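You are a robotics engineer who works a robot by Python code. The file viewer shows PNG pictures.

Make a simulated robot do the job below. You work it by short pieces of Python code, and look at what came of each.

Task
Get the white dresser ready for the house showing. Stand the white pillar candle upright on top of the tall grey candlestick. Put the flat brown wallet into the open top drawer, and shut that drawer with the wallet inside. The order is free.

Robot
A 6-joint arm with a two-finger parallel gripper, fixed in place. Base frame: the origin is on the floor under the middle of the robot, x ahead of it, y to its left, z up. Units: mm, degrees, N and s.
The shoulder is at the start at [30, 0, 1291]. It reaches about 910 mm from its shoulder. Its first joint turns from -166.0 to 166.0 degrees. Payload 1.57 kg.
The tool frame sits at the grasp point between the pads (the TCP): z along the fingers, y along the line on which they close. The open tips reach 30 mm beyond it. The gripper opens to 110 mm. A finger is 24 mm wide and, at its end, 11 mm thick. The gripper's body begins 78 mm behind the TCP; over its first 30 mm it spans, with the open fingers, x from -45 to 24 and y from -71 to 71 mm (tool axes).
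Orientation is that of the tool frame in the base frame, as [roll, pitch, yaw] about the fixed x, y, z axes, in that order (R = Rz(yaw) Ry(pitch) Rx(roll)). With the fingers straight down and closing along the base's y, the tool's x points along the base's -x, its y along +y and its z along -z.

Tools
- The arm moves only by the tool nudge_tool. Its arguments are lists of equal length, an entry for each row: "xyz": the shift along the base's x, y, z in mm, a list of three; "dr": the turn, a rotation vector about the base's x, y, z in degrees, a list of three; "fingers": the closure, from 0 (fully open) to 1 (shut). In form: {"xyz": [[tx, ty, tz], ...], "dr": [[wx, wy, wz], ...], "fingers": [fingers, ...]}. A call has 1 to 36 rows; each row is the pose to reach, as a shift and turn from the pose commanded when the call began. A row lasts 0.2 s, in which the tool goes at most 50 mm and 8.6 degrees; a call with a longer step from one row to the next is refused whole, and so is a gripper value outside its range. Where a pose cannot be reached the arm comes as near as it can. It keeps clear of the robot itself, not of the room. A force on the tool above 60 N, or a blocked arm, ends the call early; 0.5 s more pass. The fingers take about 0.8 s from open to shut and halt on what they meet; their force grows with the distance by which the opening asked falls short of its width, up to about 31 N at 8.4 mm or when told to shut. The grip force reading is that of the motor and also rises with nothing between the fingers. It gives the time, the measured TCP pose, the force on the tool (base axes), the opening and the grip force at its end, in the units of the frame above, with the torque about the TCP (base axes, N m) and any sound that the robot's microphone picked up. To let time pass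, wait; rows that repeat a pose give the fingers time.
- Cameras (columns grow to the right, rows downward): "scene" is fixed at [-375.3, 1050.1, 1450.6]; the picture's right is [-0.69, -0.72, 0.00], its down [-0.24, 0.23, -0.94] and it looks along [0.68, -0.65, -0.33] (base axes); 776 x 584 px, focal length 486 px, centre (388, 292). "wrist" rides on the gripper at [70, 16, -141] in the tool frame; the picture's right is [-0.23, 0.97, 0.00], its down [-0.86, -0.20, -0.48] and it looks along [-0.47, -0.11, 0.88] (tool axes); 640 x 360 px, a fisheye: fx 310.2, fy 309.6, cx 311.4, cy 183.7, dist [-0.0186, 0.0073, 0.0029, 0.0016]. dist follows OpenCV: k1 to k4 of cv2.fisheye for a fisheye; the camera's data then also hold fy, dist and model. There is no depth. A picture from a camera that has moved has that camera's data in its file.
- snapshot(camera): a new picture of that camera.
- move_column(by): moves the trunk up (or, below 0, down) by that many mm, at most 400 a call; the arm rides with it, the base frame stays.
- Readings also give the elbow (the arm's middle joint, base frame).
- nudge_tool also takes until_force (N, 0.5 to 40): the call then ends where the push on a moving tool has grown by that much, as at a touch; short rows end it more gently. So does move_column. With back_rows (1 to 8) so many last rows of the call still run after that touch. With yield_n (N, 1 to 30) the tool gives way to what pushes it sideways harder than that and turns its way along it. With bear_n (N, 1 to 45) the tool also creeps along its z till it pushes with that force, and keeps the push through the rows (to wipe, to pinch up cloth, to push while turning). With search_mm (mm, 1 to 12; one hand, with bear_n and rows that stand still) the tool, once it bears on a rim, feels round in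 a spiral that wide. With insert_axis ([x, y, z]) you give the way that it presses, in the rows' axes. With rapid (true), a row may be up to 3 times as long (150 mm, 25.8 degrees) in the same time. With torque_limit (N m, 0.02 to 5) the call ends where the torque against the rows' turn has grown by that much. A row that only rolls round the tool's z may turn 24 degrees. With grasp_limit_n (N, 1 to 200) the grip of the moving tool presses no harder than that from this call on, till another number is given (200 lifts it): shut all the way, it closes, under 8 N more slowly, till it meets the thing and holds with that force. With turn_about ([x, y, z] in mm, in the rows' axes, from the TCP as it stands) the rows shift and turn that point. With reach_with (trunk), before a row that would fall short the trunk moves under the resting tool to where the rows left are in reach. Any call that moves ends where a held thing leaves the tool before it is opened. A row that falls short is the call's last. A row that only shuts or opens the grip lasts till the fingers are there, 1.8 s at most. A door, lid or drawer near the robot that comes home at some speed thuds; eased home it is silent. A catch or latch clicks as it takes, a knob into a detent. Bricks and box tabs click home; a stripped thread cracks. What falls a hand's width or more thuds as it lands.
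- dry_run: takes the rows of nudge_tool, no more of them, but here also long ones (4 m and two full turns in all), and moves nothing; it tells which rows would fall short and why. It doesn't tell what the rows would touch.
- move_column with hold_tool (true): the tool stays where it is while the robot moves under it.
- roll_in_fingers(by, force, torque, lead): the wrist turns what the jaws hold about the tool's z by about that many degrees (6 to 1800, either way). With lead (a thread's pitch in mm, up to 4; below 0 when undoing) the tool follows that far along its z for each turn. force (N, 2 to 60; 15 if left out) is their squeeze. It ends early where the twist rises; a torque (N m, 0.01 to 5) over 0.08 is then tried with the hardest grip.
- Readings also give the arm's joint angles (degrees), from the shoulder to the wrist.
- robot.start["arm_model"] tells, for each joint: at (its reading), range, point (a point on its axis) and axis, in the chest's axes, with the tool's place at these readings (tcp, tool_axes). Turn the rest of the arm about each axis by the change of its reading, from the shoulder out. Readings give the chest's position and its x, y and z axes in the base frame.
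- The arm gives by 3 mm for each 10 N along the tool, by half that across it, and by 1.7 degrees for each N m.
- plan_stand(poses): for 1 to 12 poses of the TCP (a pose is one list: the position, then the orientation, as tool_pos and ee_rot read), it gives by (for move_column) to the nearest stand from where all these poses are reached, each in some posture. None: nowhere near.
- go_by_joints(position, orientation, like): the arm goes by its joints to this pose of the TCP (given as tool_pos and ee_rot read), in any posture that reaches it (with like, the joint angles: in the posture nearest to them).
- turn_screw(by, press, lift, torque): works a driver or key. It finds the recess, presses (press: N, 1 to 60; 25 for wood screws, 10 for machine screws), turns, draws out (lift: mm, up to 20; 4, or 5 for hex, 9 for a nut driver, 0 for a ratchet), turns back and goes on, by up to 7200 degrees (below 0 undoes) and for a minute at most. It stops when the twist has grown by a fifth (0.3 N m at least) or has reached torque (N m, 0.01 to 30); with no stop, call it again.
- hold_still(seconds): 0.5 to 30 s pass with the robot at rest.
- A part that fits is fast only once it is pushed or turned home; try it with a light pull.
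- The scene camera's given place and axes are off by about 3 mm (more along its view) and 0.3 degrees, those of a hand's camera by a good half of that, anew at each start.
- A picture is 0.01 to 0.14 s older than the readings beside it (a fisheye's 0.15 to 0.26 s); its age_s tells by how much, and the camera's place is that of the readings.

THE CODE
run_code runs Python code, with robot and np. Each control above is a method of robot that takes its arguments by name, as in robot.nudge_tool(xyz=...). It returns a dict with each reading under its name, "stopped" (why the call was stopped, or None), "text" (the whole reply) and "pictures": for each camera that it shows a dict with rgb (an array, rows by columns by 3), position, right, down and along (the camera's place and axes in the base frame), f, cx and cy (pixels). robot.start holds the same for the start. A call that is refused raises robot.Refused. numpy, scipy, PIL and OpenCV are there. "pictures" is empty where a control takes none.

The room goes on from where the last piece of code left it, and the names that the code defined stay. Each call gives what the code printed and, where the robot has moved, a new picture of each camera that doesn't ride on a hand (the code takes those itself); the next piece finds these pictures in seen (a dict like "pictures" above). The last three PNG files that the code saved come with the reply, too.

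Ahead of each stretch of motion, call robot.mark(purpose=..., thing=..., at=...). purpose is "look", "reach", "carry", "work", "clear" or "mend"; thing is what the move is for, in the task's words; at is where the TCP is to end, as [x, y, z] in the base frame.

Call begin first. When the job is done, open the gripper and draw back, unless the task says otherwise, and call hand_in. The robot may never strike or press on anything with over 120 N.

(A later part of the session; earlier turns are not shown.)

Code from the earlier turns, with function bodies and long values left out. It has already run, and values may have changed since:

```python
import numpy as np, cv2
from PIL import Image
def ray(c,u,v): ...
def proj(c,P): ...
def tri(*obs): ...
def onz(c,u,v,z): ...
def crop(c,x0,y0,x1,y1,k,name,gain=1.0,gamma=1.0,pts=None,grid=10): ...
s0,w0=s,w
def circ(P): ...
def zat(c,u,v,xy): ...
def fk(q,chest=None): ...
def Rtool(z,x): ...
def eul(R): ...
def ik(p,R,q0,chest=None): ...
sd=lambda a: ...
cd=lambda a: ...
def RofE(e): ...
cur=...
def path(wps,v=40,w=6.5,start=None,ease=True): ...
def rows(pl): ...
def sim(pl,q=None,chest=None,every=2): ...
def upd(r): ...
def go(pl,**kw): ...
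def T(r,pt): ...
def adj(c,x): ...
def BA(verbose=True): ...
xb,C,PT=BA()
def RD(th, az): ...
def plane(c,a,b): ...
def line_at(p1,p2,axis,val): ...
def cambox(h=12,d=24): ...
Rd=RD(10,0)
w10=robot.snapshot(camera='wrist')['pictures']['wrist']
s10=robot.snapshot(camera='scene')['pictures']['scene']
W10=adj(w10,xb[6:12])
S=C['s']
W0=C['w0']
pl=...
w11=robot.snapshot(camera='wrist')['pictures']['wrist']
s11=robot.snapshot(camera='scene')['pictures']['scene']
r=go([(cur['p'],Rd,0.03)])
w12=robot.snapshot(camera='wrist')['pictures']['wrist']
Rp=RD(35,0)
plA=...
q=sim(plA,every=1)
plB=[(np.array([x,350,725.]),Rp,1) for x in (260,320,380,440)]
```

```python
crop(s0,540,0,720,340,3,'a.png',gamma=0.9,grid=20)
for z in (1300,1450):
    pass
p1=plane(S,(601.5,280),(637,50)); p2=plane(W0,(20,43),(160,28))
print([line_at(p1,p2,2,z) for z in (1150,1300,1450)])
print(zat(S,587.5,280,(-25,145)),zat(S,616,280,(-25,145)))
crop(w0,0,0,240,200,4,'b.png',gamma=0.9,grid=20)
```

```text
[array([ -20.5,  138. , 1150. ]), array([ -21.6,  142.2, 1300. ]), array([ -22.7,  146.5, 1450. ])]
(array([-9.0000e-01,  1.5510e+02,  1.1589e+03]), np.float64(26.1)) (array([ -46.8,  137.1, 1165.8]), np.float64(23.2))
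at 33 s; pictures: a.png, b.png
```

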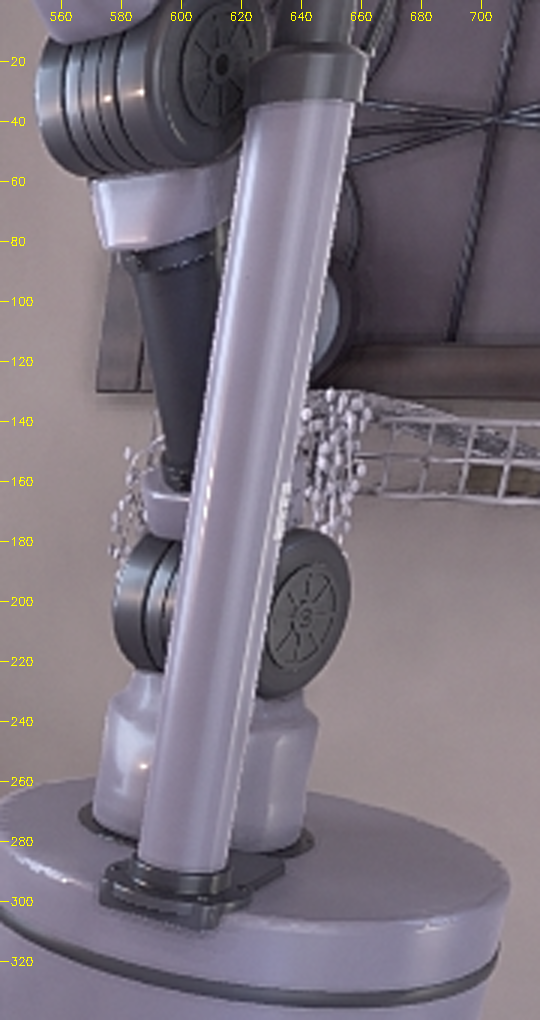

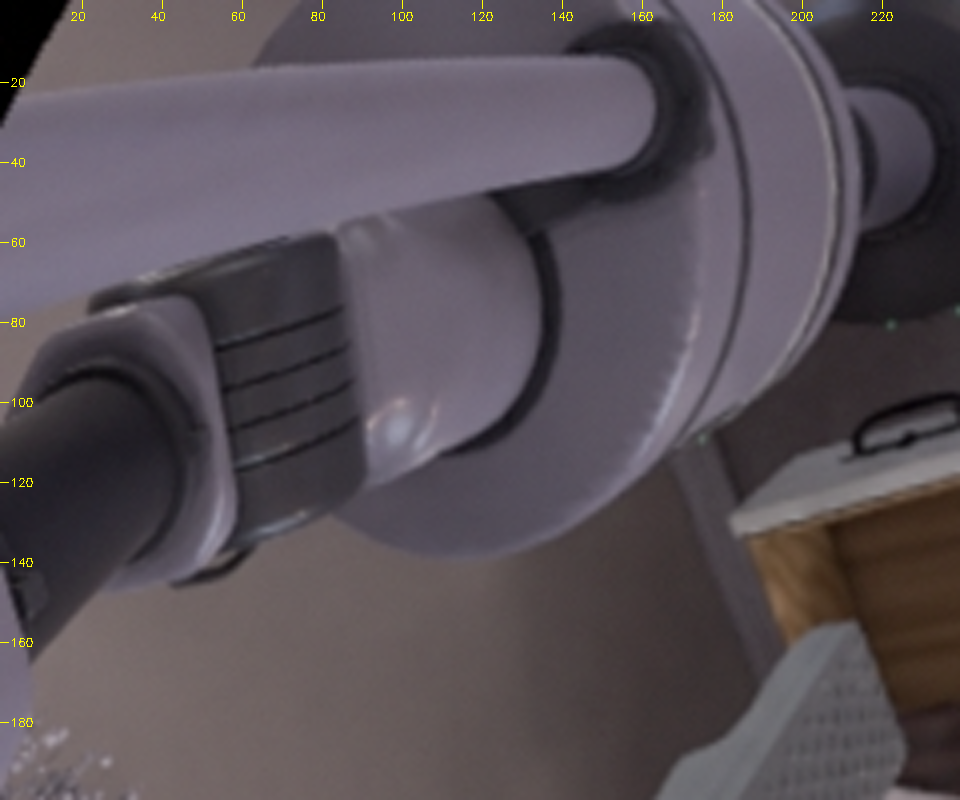

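```python
Rp=RD(29,0)
plA=path([((400,80,700),Rd,0.03),((374,82,760),Rd,0.03),((352,98,843),Rd,0.1),((312,190,875),RD(14,0),0.7),((245,255,862),RD(22,0),1),((217,273,800),RD(27,0),1),((218,275,718),Rp,1)],v=36)
print(len(plA));q=sim(plA,every=1)
plB=[(np.array([x,275,718.]),Rp,1) for x in (260,320,380,440)]
sim(plB,q,every=1)
d=robot.dry_run(**rows(plA+plB))['text'];print(d)
for p,R,f in plA[8:16]:
    t=p+np.array([[-12,0,30],[12,0,30]])@R.T;print(t[:,[0,2]].round(0).tolist())
```

```text
17
0 [404.  80. 684.] [-14.  92.   0.  95.  13. -19.  10.] dq 3 err 0.0 elb/wr [[362.0, 80.0, 1243.0], [362.0, 80.0, 924.0]]
1 [397.  80. 708.] [-14.  88.   0. 100.  13. -21.  12.] dq 6 err 0.0 elb/wr [[364.0, 82.0, 1266.0], [355.0, 80.0, 948.0]]
2 [382.  81. 741.] [-15.  83.   0. 108.  13. -24.  14.] dq 8 err 0.0 elb/wr [[364.0, 87.0, 1298.0], [340.0, 81.0, 980.0]]
3 [370.  83. 775.] [-16.  77.   0. 115.  14. -26.  15.] dq 7 err 0.0 elb/wr [[360.0, 92.0, 1331.0], [328.0, 83.0, 1014.0]]
4 [362.  88. 809.] [-17.  71.   0. 121.  14. -26.  16.] dq 6 err 0.0 elb/wr [[352.0, 97.0, 1366.0], [320.0, 88.0, 1049.0]]
5 [353.  97. 842.] [-19.  66.   0. 127.  15. -25.  17.] dq 6 err 0.0 elb/wr [[339.0, 107.0, 1399.0], [310.0, 97.0, 1081.0]]
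6 [339. 125. 860.] [-25.  62.   0. 129.  19. -25.  20.] dq 6 err 0.0 elb/wr [[320.0, 137.0, 1417.0], [294.0, 125.0, 1099.0]]
7 [328. 157. 870.] [-33.  61.   0. 130.  24. -26.  22.] dq 7 err 0.0 elb/wr [[297.0, 170.0, 1426.0], [276.0, 157.0, 1108.0]]
8 [313. 189. 875.] [-40.  60.   0. 130.  30. -27.  24.] dq 8 err 0.0 elb/wr [[271.0, 203.0, 1429.0], [254.0, 189.0, 1111.0]]
9 [290. 217. 873.] [-49.  61.   0. 131.  37. -30.  28.] dq 8 err 0.0 elb/wr [[240.0, 238.0, 1424.0], [221.0, 217.0, 1106.0]]
10 [264. 240. 868.] [-58.  63.   0. 130.  44. -33.  32.] dq 9 err 0.0 elb/wr [[202.0, 271.0, 1414.0], [182.0, 240.0, 1097.0]]
11 [237. 260. 855.] [-67.  66.   0. 128.  53. -37.  36.] dq 9 err 0.0 elb/wr [[160.0, 302.0, 1394.0], [142.0, 260.0, 1079.0]]
12 [222. 270. 825.] [-72.  73.   0. 124.  58. -40.  39.] dq 6 err 0.0 elb/wr [[133.0, 322.0, 1358.0], [116.0, 270.0, 1044.0]]
13 [217. 273. 790.] [-75.  79.   0. 118.  60. -42.  40.] dq 7 err 0.0 elb/wr [[121.0, 331.0, 1319.0], [105.0, 273.0, 1005.0]]
14 [217. 275. 754.] [-75.  85.   0. 112.  62. -43.  40.] dq 6 err 0.0 elb/wr [[116.0, 333.0, 1280.0], [101.0, 275.0, 967.0]]
15 [218. 275. 729.] [-76.  90.   0. 107.  63. -43.  40.] dq 5 err 0.0 elb/wr [[115.0, 332.0, 1255.0], [100.0, 275.0, 941.0]]
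16 [218. 275. 718.] [-76.  92.   0. 105.  63. -43.  39.] dq 2 err 0.0 elb/wr [[115.0, 331.0, 1244.0], [100.0, 275.0, 931.0]]
0 [260. 275. 718.] [-68.  91.   0. 103.  60. -43.  34.] dq 8 err 0.0 elb/wr [[159.0, 316.0, 1246.0], [142.0, 275.0, 931.0]]
1 [320. 275. 718.] [-58.  91.   0.  99.  56. -41.  25.] dq 10 err 0.0 elb/wr [[212.0, 290.0, 1249.0], [202.0, 275.0, 931.0]]
2 [380. 275. 718.] [-50.  91.   0.  93.  55. -36.  14.] dq 11 err 0.0 elb/wr [[251.0, 261.0, 1249.0], [262.0, 275.0, 931.0]]
3 [440. 275. 718.] [-43.  92.   0.  84.  57. -30.   1.] dq 13 err 0.0 elb/wr [[279.0, 234.0, 1244.0], [322.0, 275.0, 931.0]]
every row is in reach
[[331.0, 849.0], [308.0, 843.0]]
[[310.0, 848.0], [287.0, 841.0]]
[[285.0, 844.0], [262.0, 836.0]]
[[260.0, 832.0], [238.0, 823.0]]
[[246.0, 803.0], [224.0, 792.0]]
[[241.0, 769.0], [220.0, 758.0]]
[[242.0, 733.0], [221.0, 722.0]]
[[243.0, 708.0], [222.0, 697.0]]
at 33 s; pictures: scene
```

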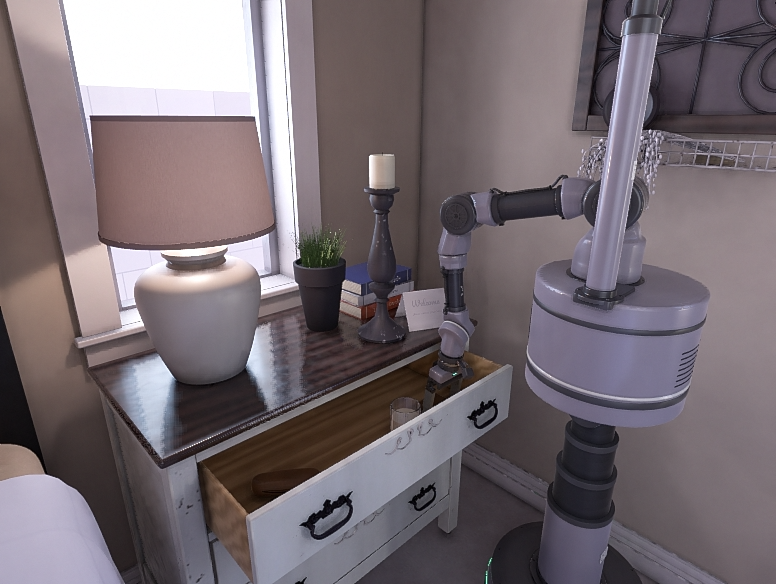

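```python
plA=path([((400,80,700),Rd,0.03),((374,82,760),Rd,0.03),((352,98,843),Rd,0.1),((310,190,877),RD(14,0),0.7),((240,255,866),RD(22,0),1),((212,272,805),RD(26,0),1),((218,275,718),Rp,1)],v=36)
robot.mark(purpose='reach',thing='open top drawer',at=[218,275,718])
r=go(plA);r13=r
w13=robot.snapshot(camera='wrist')['pictures']['wrist'];s13=robot.snapshot(camera='scene')['pictures']['scene']
crop(w13,0,0,640,360,2,'a.png',gamma=0.7,grid=20)
crop(s13,370,320,540,490,6,'b.png',gamma=0.8,grid=20)
```

```text
time: 36.9
tool_pos: [217.7, 276.1, 718.2]
ee_rot: [-179.7, 28.8, 179.8]
force: [-0.8, 0.1, 0.0]
wrist_torque: [-0.04, -0.02, 0.01]
width: 0.2
finger_force: 24.5
joint angles: [-75.8, 91.5, 0.0, 105.3, 63.5, -42.1, 38.7]
elbow: [111.1, 333.1, 1245.8]
joints allow a turn about the tool's z of: [130.0, -210.0]
trunk travel left (down, up): [-284.0, 306.0]
chest position: [-0.2, -0.5, 1289.8]
chest axes: [[1.0, 0.0, 0.0001], [0.0, 1.0, -0.0001], [-0.0001, 0.0001, 1.0]]
cmd [218. 275. 718.] [180.  29. 180.] stopped None
at 37 s; pictures: scene, a.png, b.png
```

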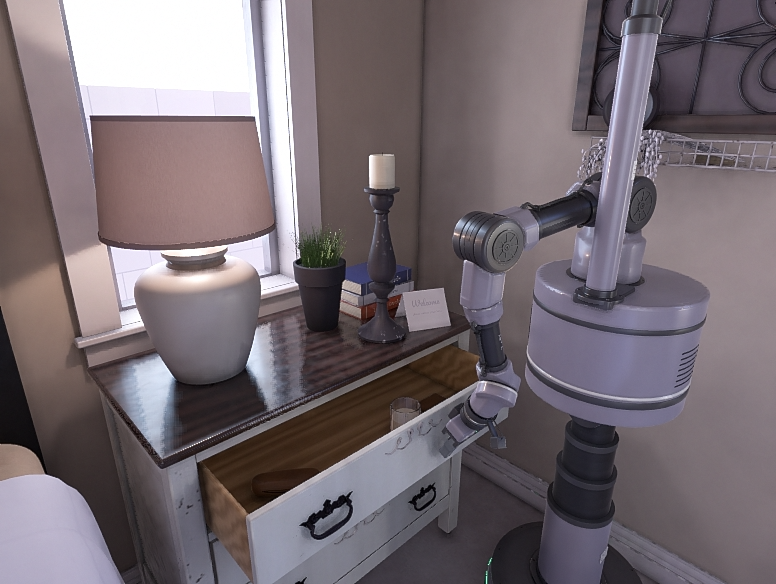

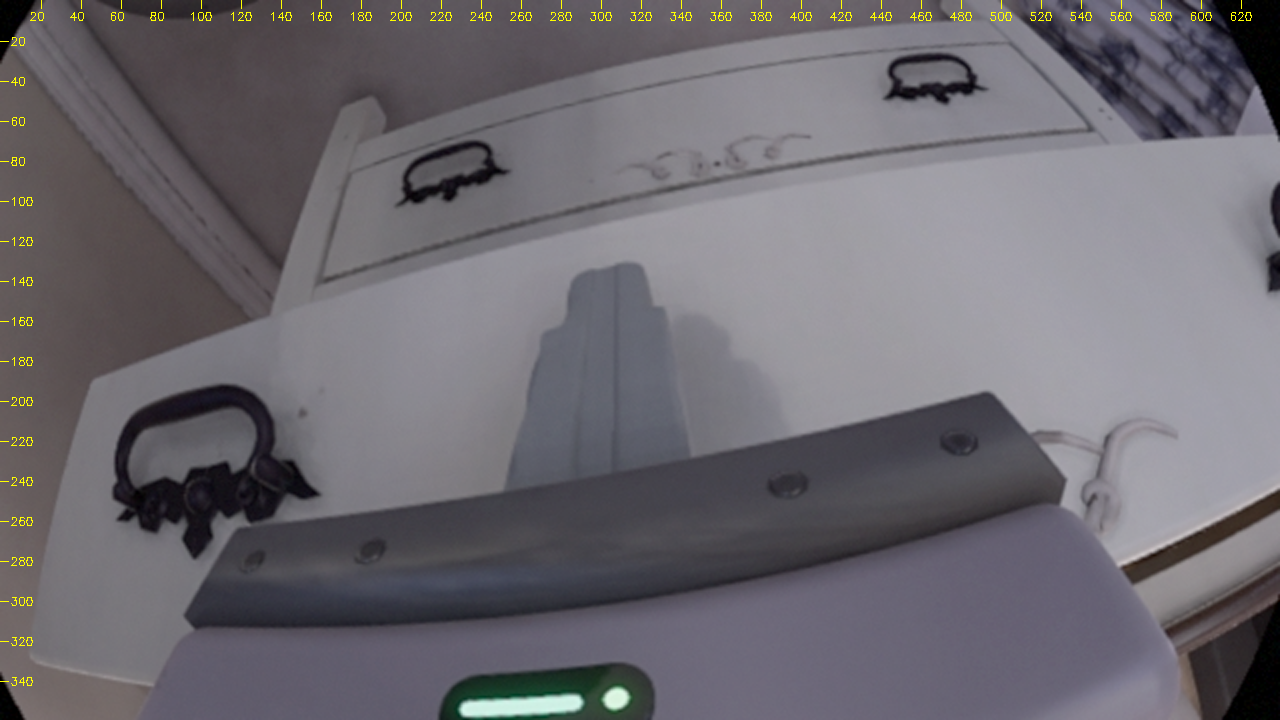

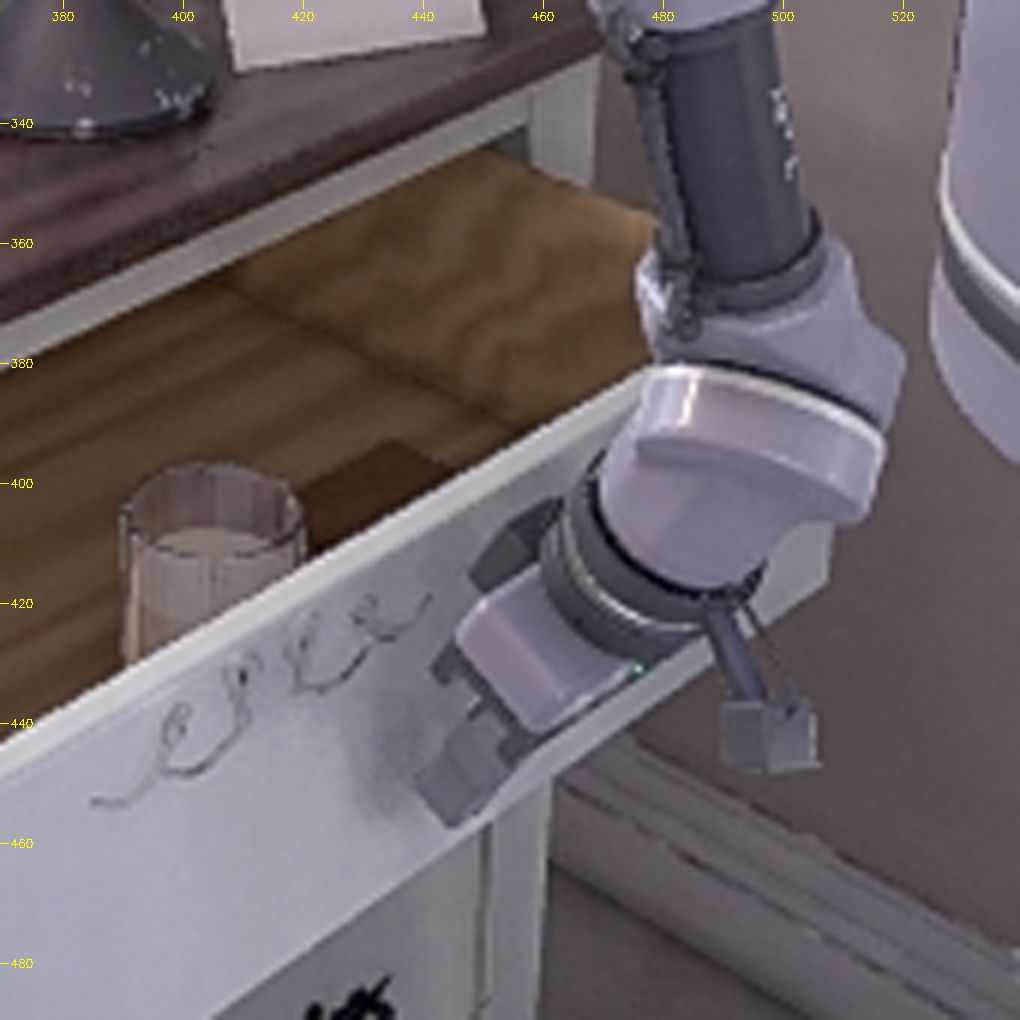

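```python
W13=adj(w13,xb[6:12])
print('low handle pts',tri((W13,198,102.5),(S,435.7,483)),tri((W13,254,85),(S,408,502)))
print('low drawer corner',tri((W13,174,85.5),(S,448.5,494.5)))
robot.mark(purpose='work',thing='shut the top drawer',at=[434,275,718])
steps=[4,5,5,5,6,8,11,14,16,16,16,16,16,15,13,10,7,5]
xs=218+np.cumsum(steps);print(xs)
r=go([(np.array([x,275,718.]),Rp,1.0) for x in xs]);r14=r
w14=robot.snapshot(camera='wrist')['pictures']['wrist'];s14=robot.snapshot(camera='scene')['pictures']['scene']
crop(w14,0,0,640,360,2,'a.png',gamma=0.7,grid=20)
crop(s14,150,300,500,584,3,'b.png',gamma=0.8,grid=20)
```

```text
low handle pts (array([448.4,  36.3, 321. ]), [0.3, 0.3]) (array([455. , 158.6, 313.8]), [2.1, 2.1])
low drawer corner (array([463.1, -57.9, 203.3]), [1.7, 1.7])
[222 227 232 237 243 251 262 276 292 308 324 340 356 371 384 394 401 406]
time: 40.8
tool_pos: [403.5, 276.8, 718.9]
ee_rot: [-179.8, 28.6, -179.8]
force: [-4.8, 1.0, -3.1]
wrist_torque: [0.04, 0.16, 0.04]
width: 0.2
finger_force: 24.4
joint angles: [-46.9, 91.0, 0.0, 89.3, 55.5, -33.3, 8.5]
elbow: [264.4, 249.7, 1246.8]
joints allow a turn about the tool's z of: [160.0, -180.0]
trunk travel left (down, up): [-284.0, 306.0]
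chest position: [-0.1, -0.5, 1289.7]
chest axes: [[1.0, 0.0, 0.0], [0.0, 1.0, 0.0], [0.0, 0.0, 1.0]]
cmd [406. 275. 718.] [180.  29. 180.] stopped None
at 41 s; pictures: scene, a.png, b.png
```

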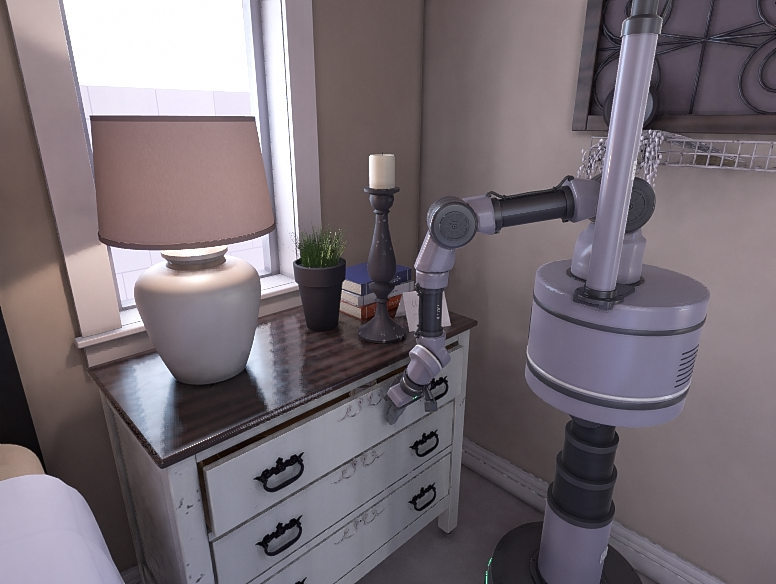

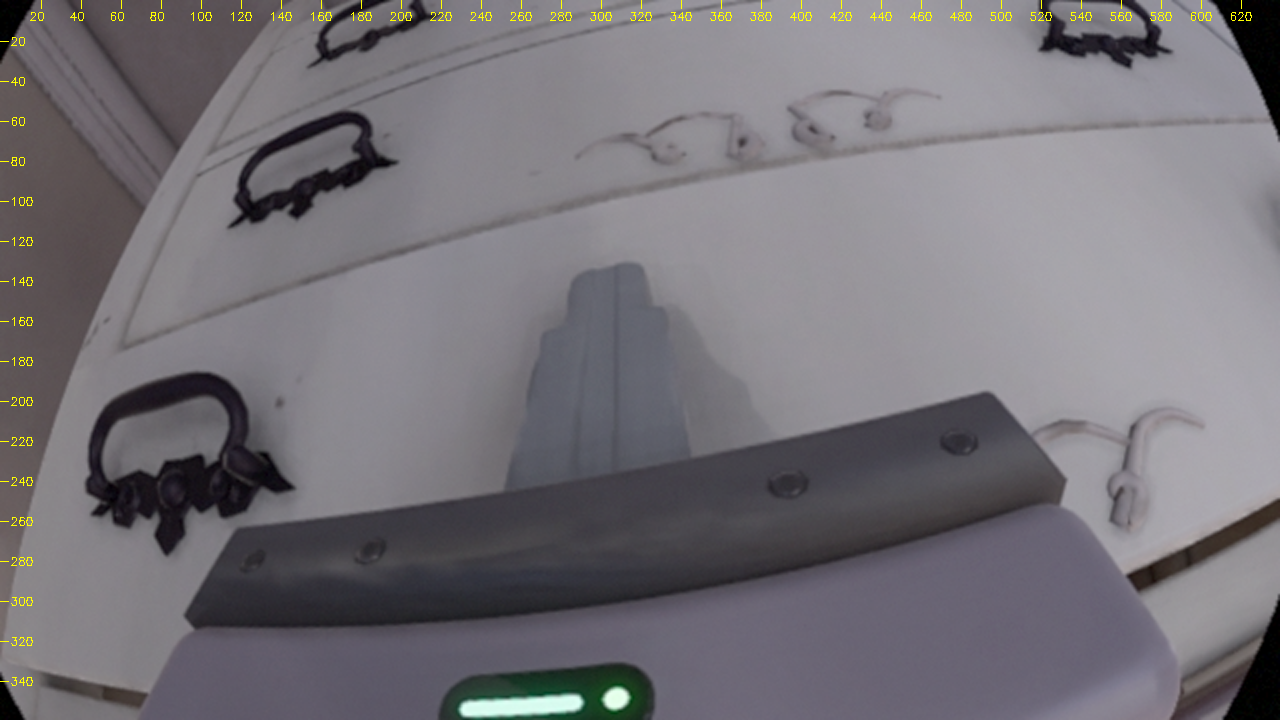

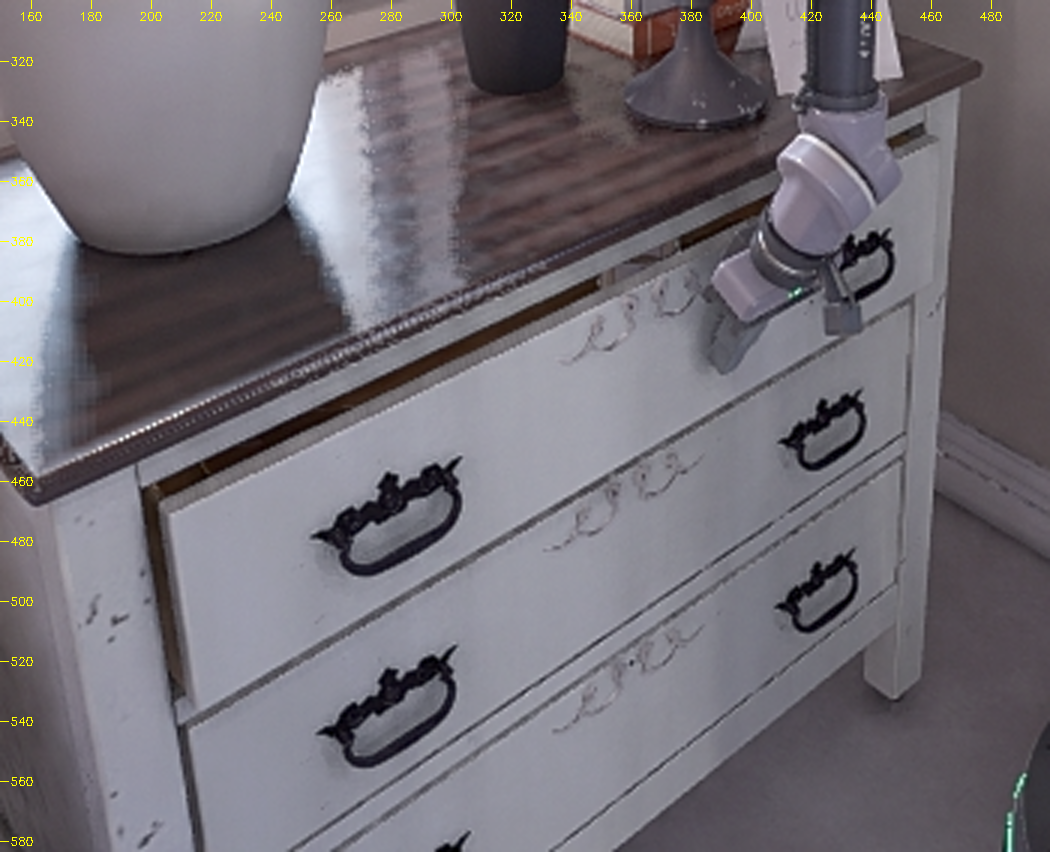

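```python
robot.mark(purpose='work',thing='shut the top drawer',at=[434,275,718])
xs=406+np.cumsum([3,4,4,4,3,3]+[2]*4+[1.5]*10);print(xs)
r=go([(np.array([x,275,718.]),Rp,1.0) for x in xs],until_force=9);r15=r
w15=robot.snapshot(camera='wrist')['pictures']['wrist'];s15=robot.snapshot(camera='scene')['pictures']['scene']
crop(w15,0,0,640,360,2,'a.png',gamma=0.7,grid=20)
crop(s15,150,300,500,584,3,'b.png',gamma=0.8,grid=20)
```

```text
[409.  413.  417.  421.  424.  427.  429.  431.  433.  435.  436.5 438.
 439.5 441.  442.5 444.  445.5 447.  448.5 450. ]
time: 43.6
tool_pos: [431.1, 275.7, 718.1]
ee_rot: [-179.9, 28.7, -179.8]
force: [-1.3, 0.8, -0.1]
wrist_torque: [-0.02, -0.03, -0.01]
width: 0.2
finger_force: 24.1
joint angles: [-44.1, 91.4, 0.0, 85.3, 56.7, -30.6, 2.4]
elbow: [275.6, 239.0, 1246.2]
joints allow a turn about the tool's z of: [170.0, -170.0]
trunk travel left (down, up): [-284.0, 306.0]
chest position: [-1.0, -0.1, 1290.7]
chest axes: [[1.0, 0.0, 0.0006], [0.0, 1.0, 0.0], [-0.0006, 0.0, 1.0]]
stopped in row 12: the force on the tool changed by as much as was asked; the commanded pose now lies on the row's line, as far along as the tool got
cmd [431.1 275.7 718.1] [-179.9   28.7 -179.8] stopped stopped in row 12: the force on the tool changed by as much as was asked; the commanded pose now lies on the row's line, as far along as the tool got
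at 44 s; pictures: scene, a.png, b.png
```

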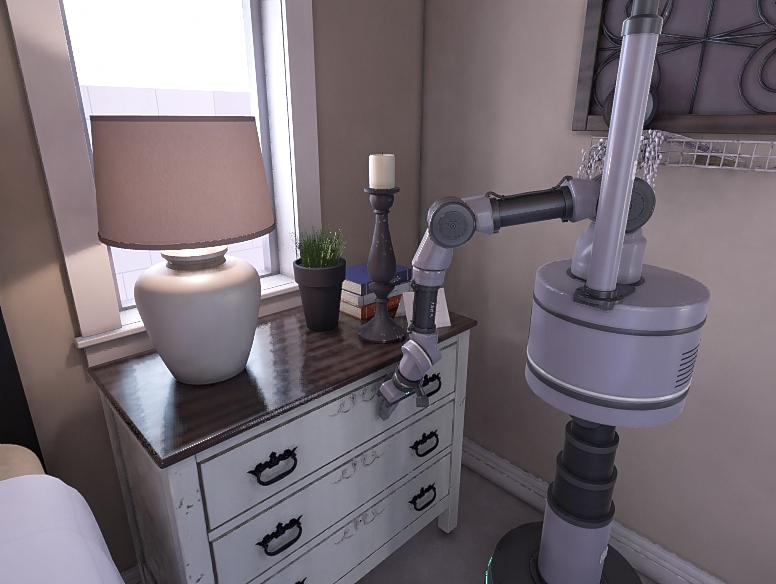

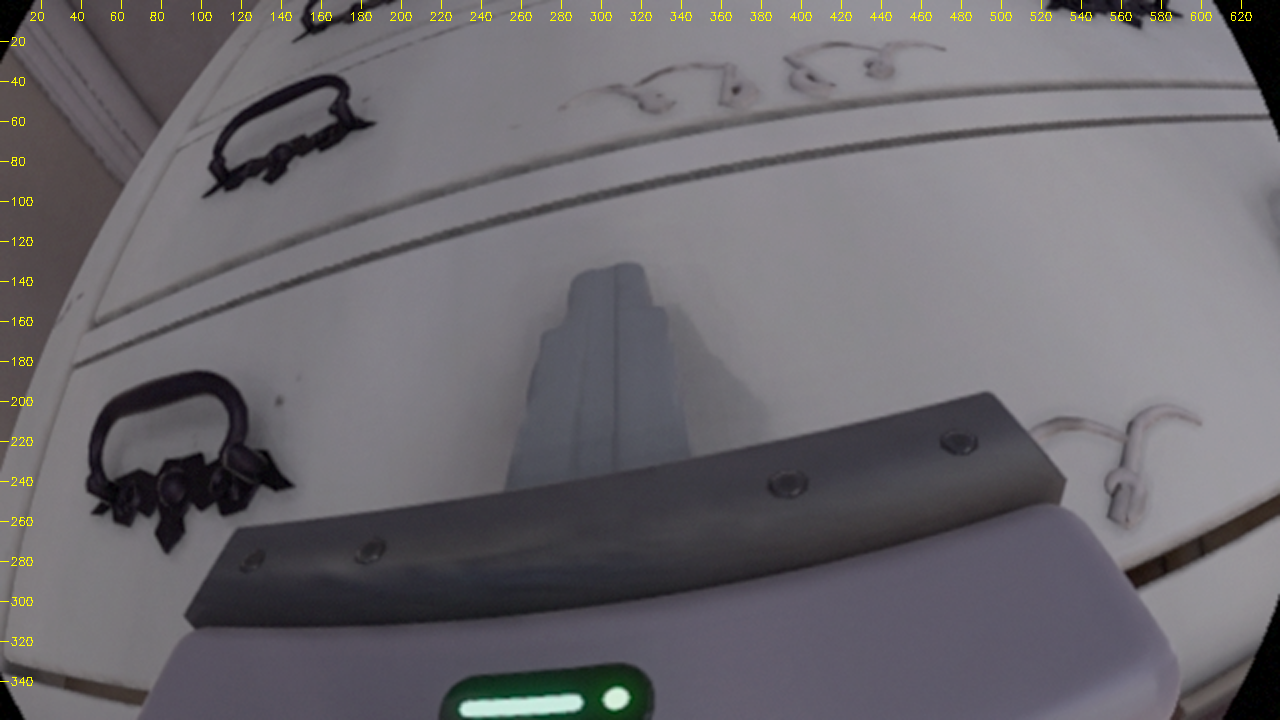

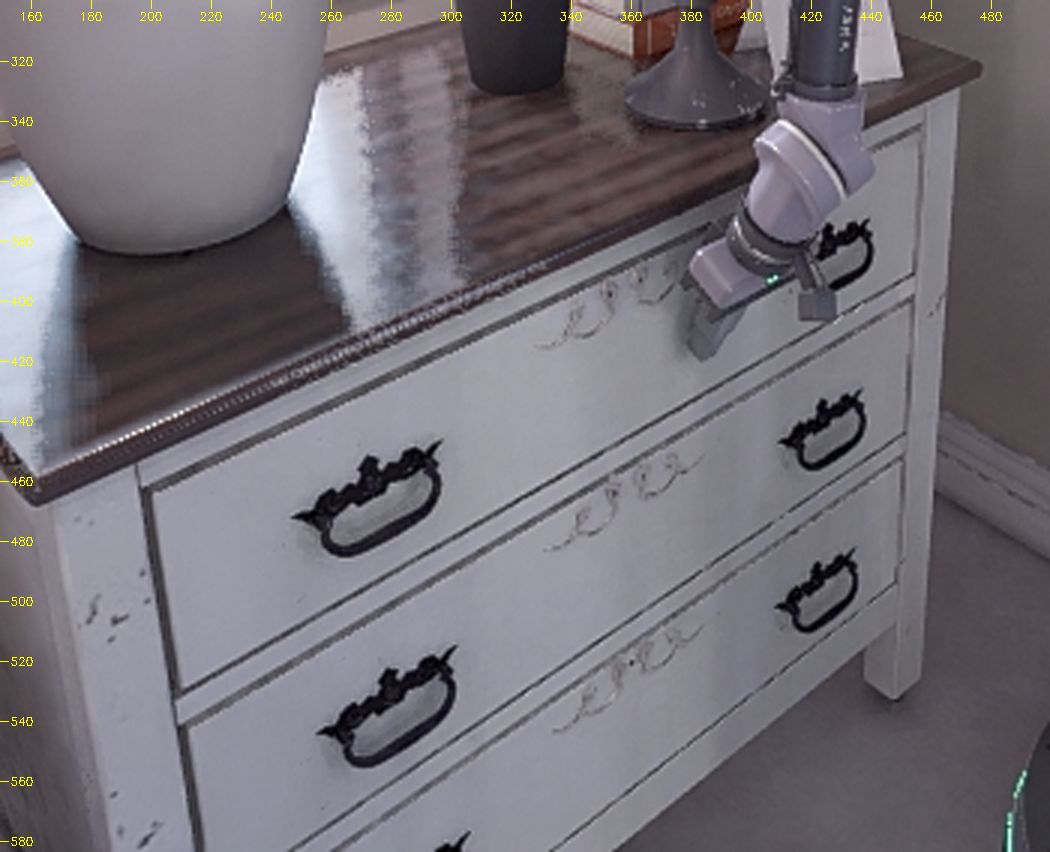

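```python
def onax(c,u,v,ax,val):
    o,d=ray(c,u,v);return (o+d*(val-o[ax])/d[ax]).round(1)
for a,b in [((247.2,471.5),(255.5,543.5)),((297,446.5),(301.5,514.8))]:
    m=onax(S,*b,0,454);print(m,onax(S,*a,1,m[1]))
W15=adj(w15,xb[6:12])
for a,b in [((44.5,257),(101,98)),((146.5,244),(187.5,61))]:
    m=onax(W15,*b,0,454);print(m,onax(W15,*a,1,m[1]))
crop(s15,185,430,315,570,7,'a.png',gamma=0.8,grid=10)
```

```text
[454.  672.5 527. ] [454.2 672.5 729.8]
[454.  546.1 526.1] [452.2 546.1 729.6]
[454.   28.4 522.8] [452.9  28.4 730. ]
[454.  159.1 523.3] [454.2 159.1 730.5]
at 44 s; pictures: a.png
```

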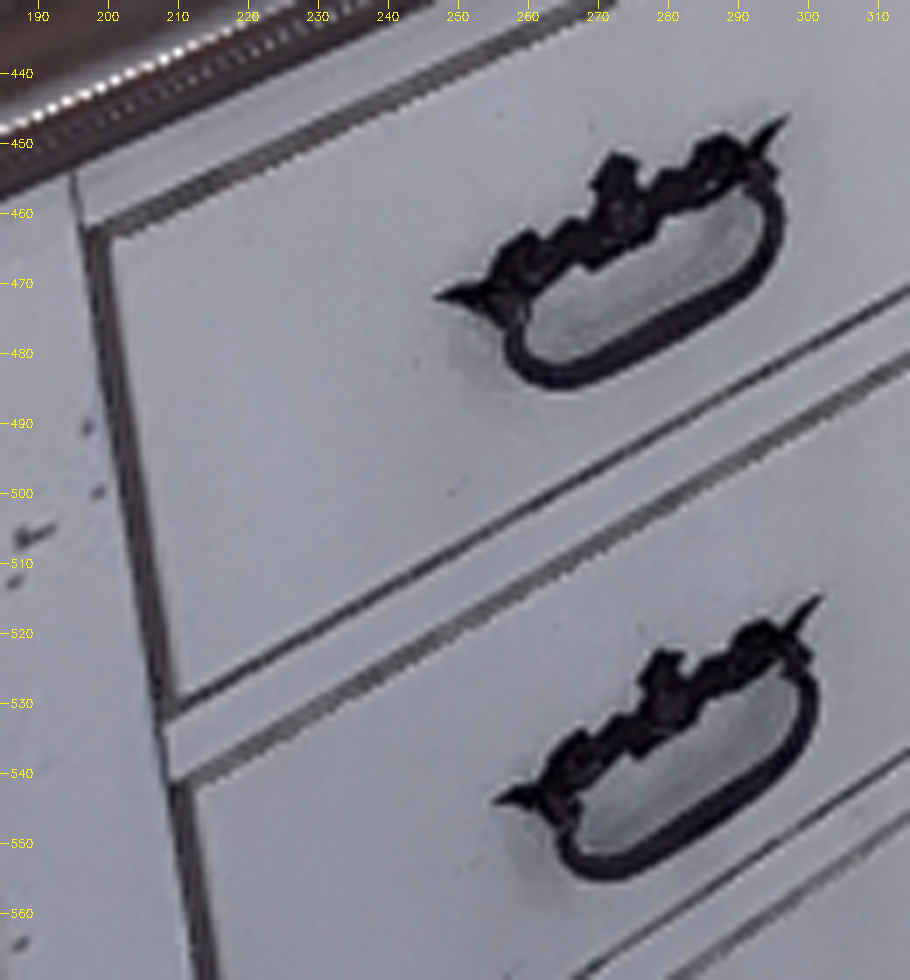

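```python
robot.mark(purpose='clear',thing='top drawer',at=[300,295,780])
pl=path([((400,277,722),Rp,1.0),((300,295,780),Rp,0.0)],v=28)
pl.append((pl[-1][0],Rp,0.0))
r=go(pl)
sF=robot.snapshot(camera='scene')['pictures']['scene']
crop(sF,280,135,480,385,4,'a.png',gamma=0.8,grid=20)
df=np.abs(sF['rgb'].astype(int)-s0['rgb'].astype(int)).max(2)
Image.fromarray(np.clip(df*4,0,255).astype(np.uint8)).save('b.png')
```

```text
time: 45.5
tool_pos: [301.0, 293.1, 779.8]
ee_rot: [179.9, 29.5, 179.7]
force: [0.2, -0.7, 0.1]
wrist_torque: [0.01, 0.01, -0.02]
width: 109.8
finger_force: 0.0
joint angles: [-62.8, 80.7, 0.0, 108.4, 60.9, -40.3, 25.0]
elbow: [189.1, 303.7, 1310.0]
joints allow a turn about the tool's z of: [140.0, -190.0]
trunk travel left (down, up): [-284.0, 306.0]
chest position: [-0.6, -0.0, 1290.7]
chest axes: [[1.0, 0.0, 0.0002], [0.0, 1.0, -0.0001], [-0.0002, 0.0001, 1.0]]
cmd [300. 295. 780.] [180.  29. 180.] stopped None
at 46 s; pictures: scene, a.png, b.png
```

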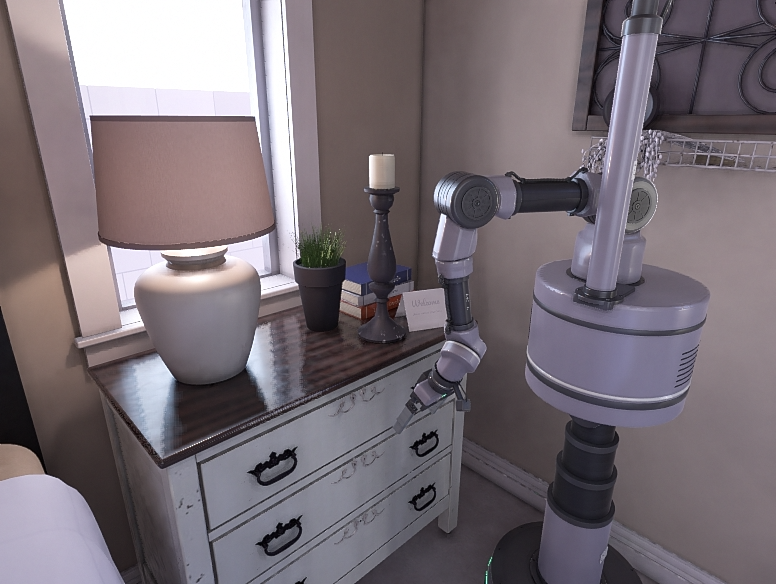

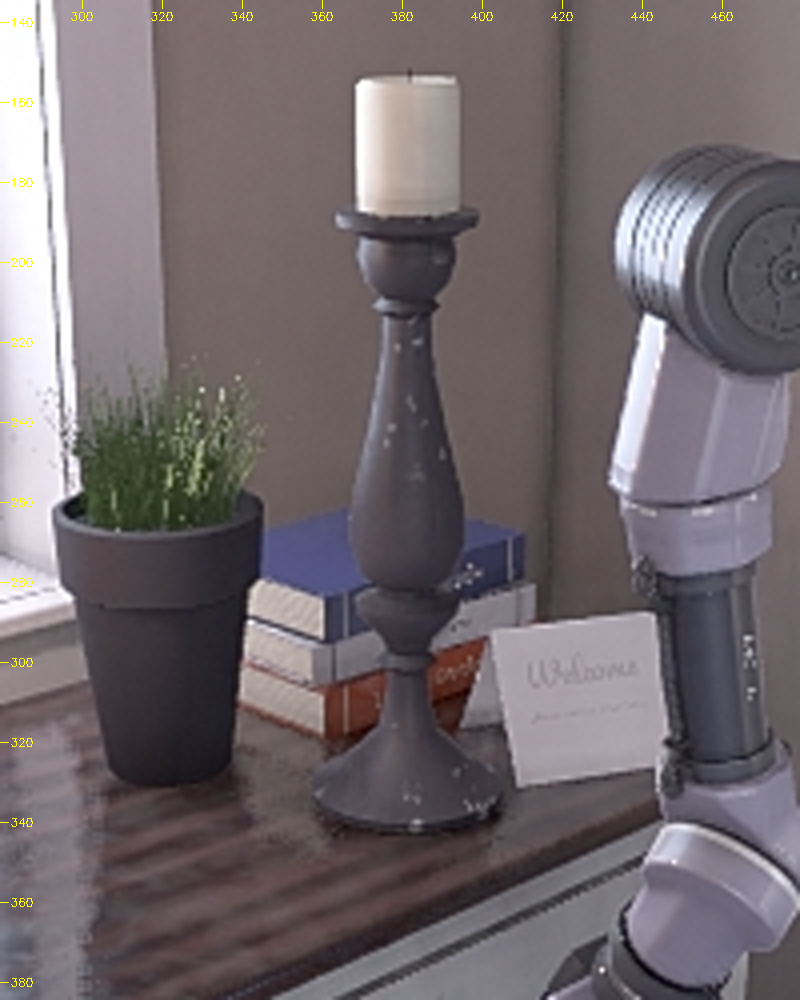

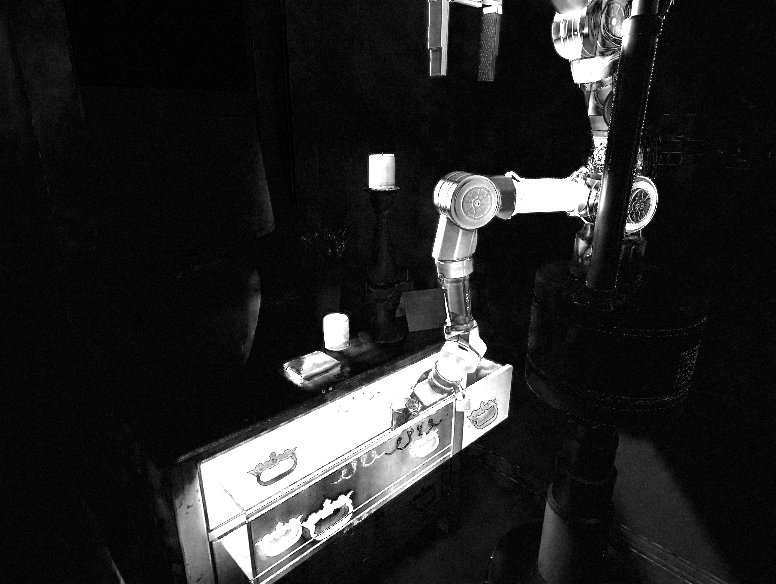

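Request:
hand_in()

```text
Handed in.
```

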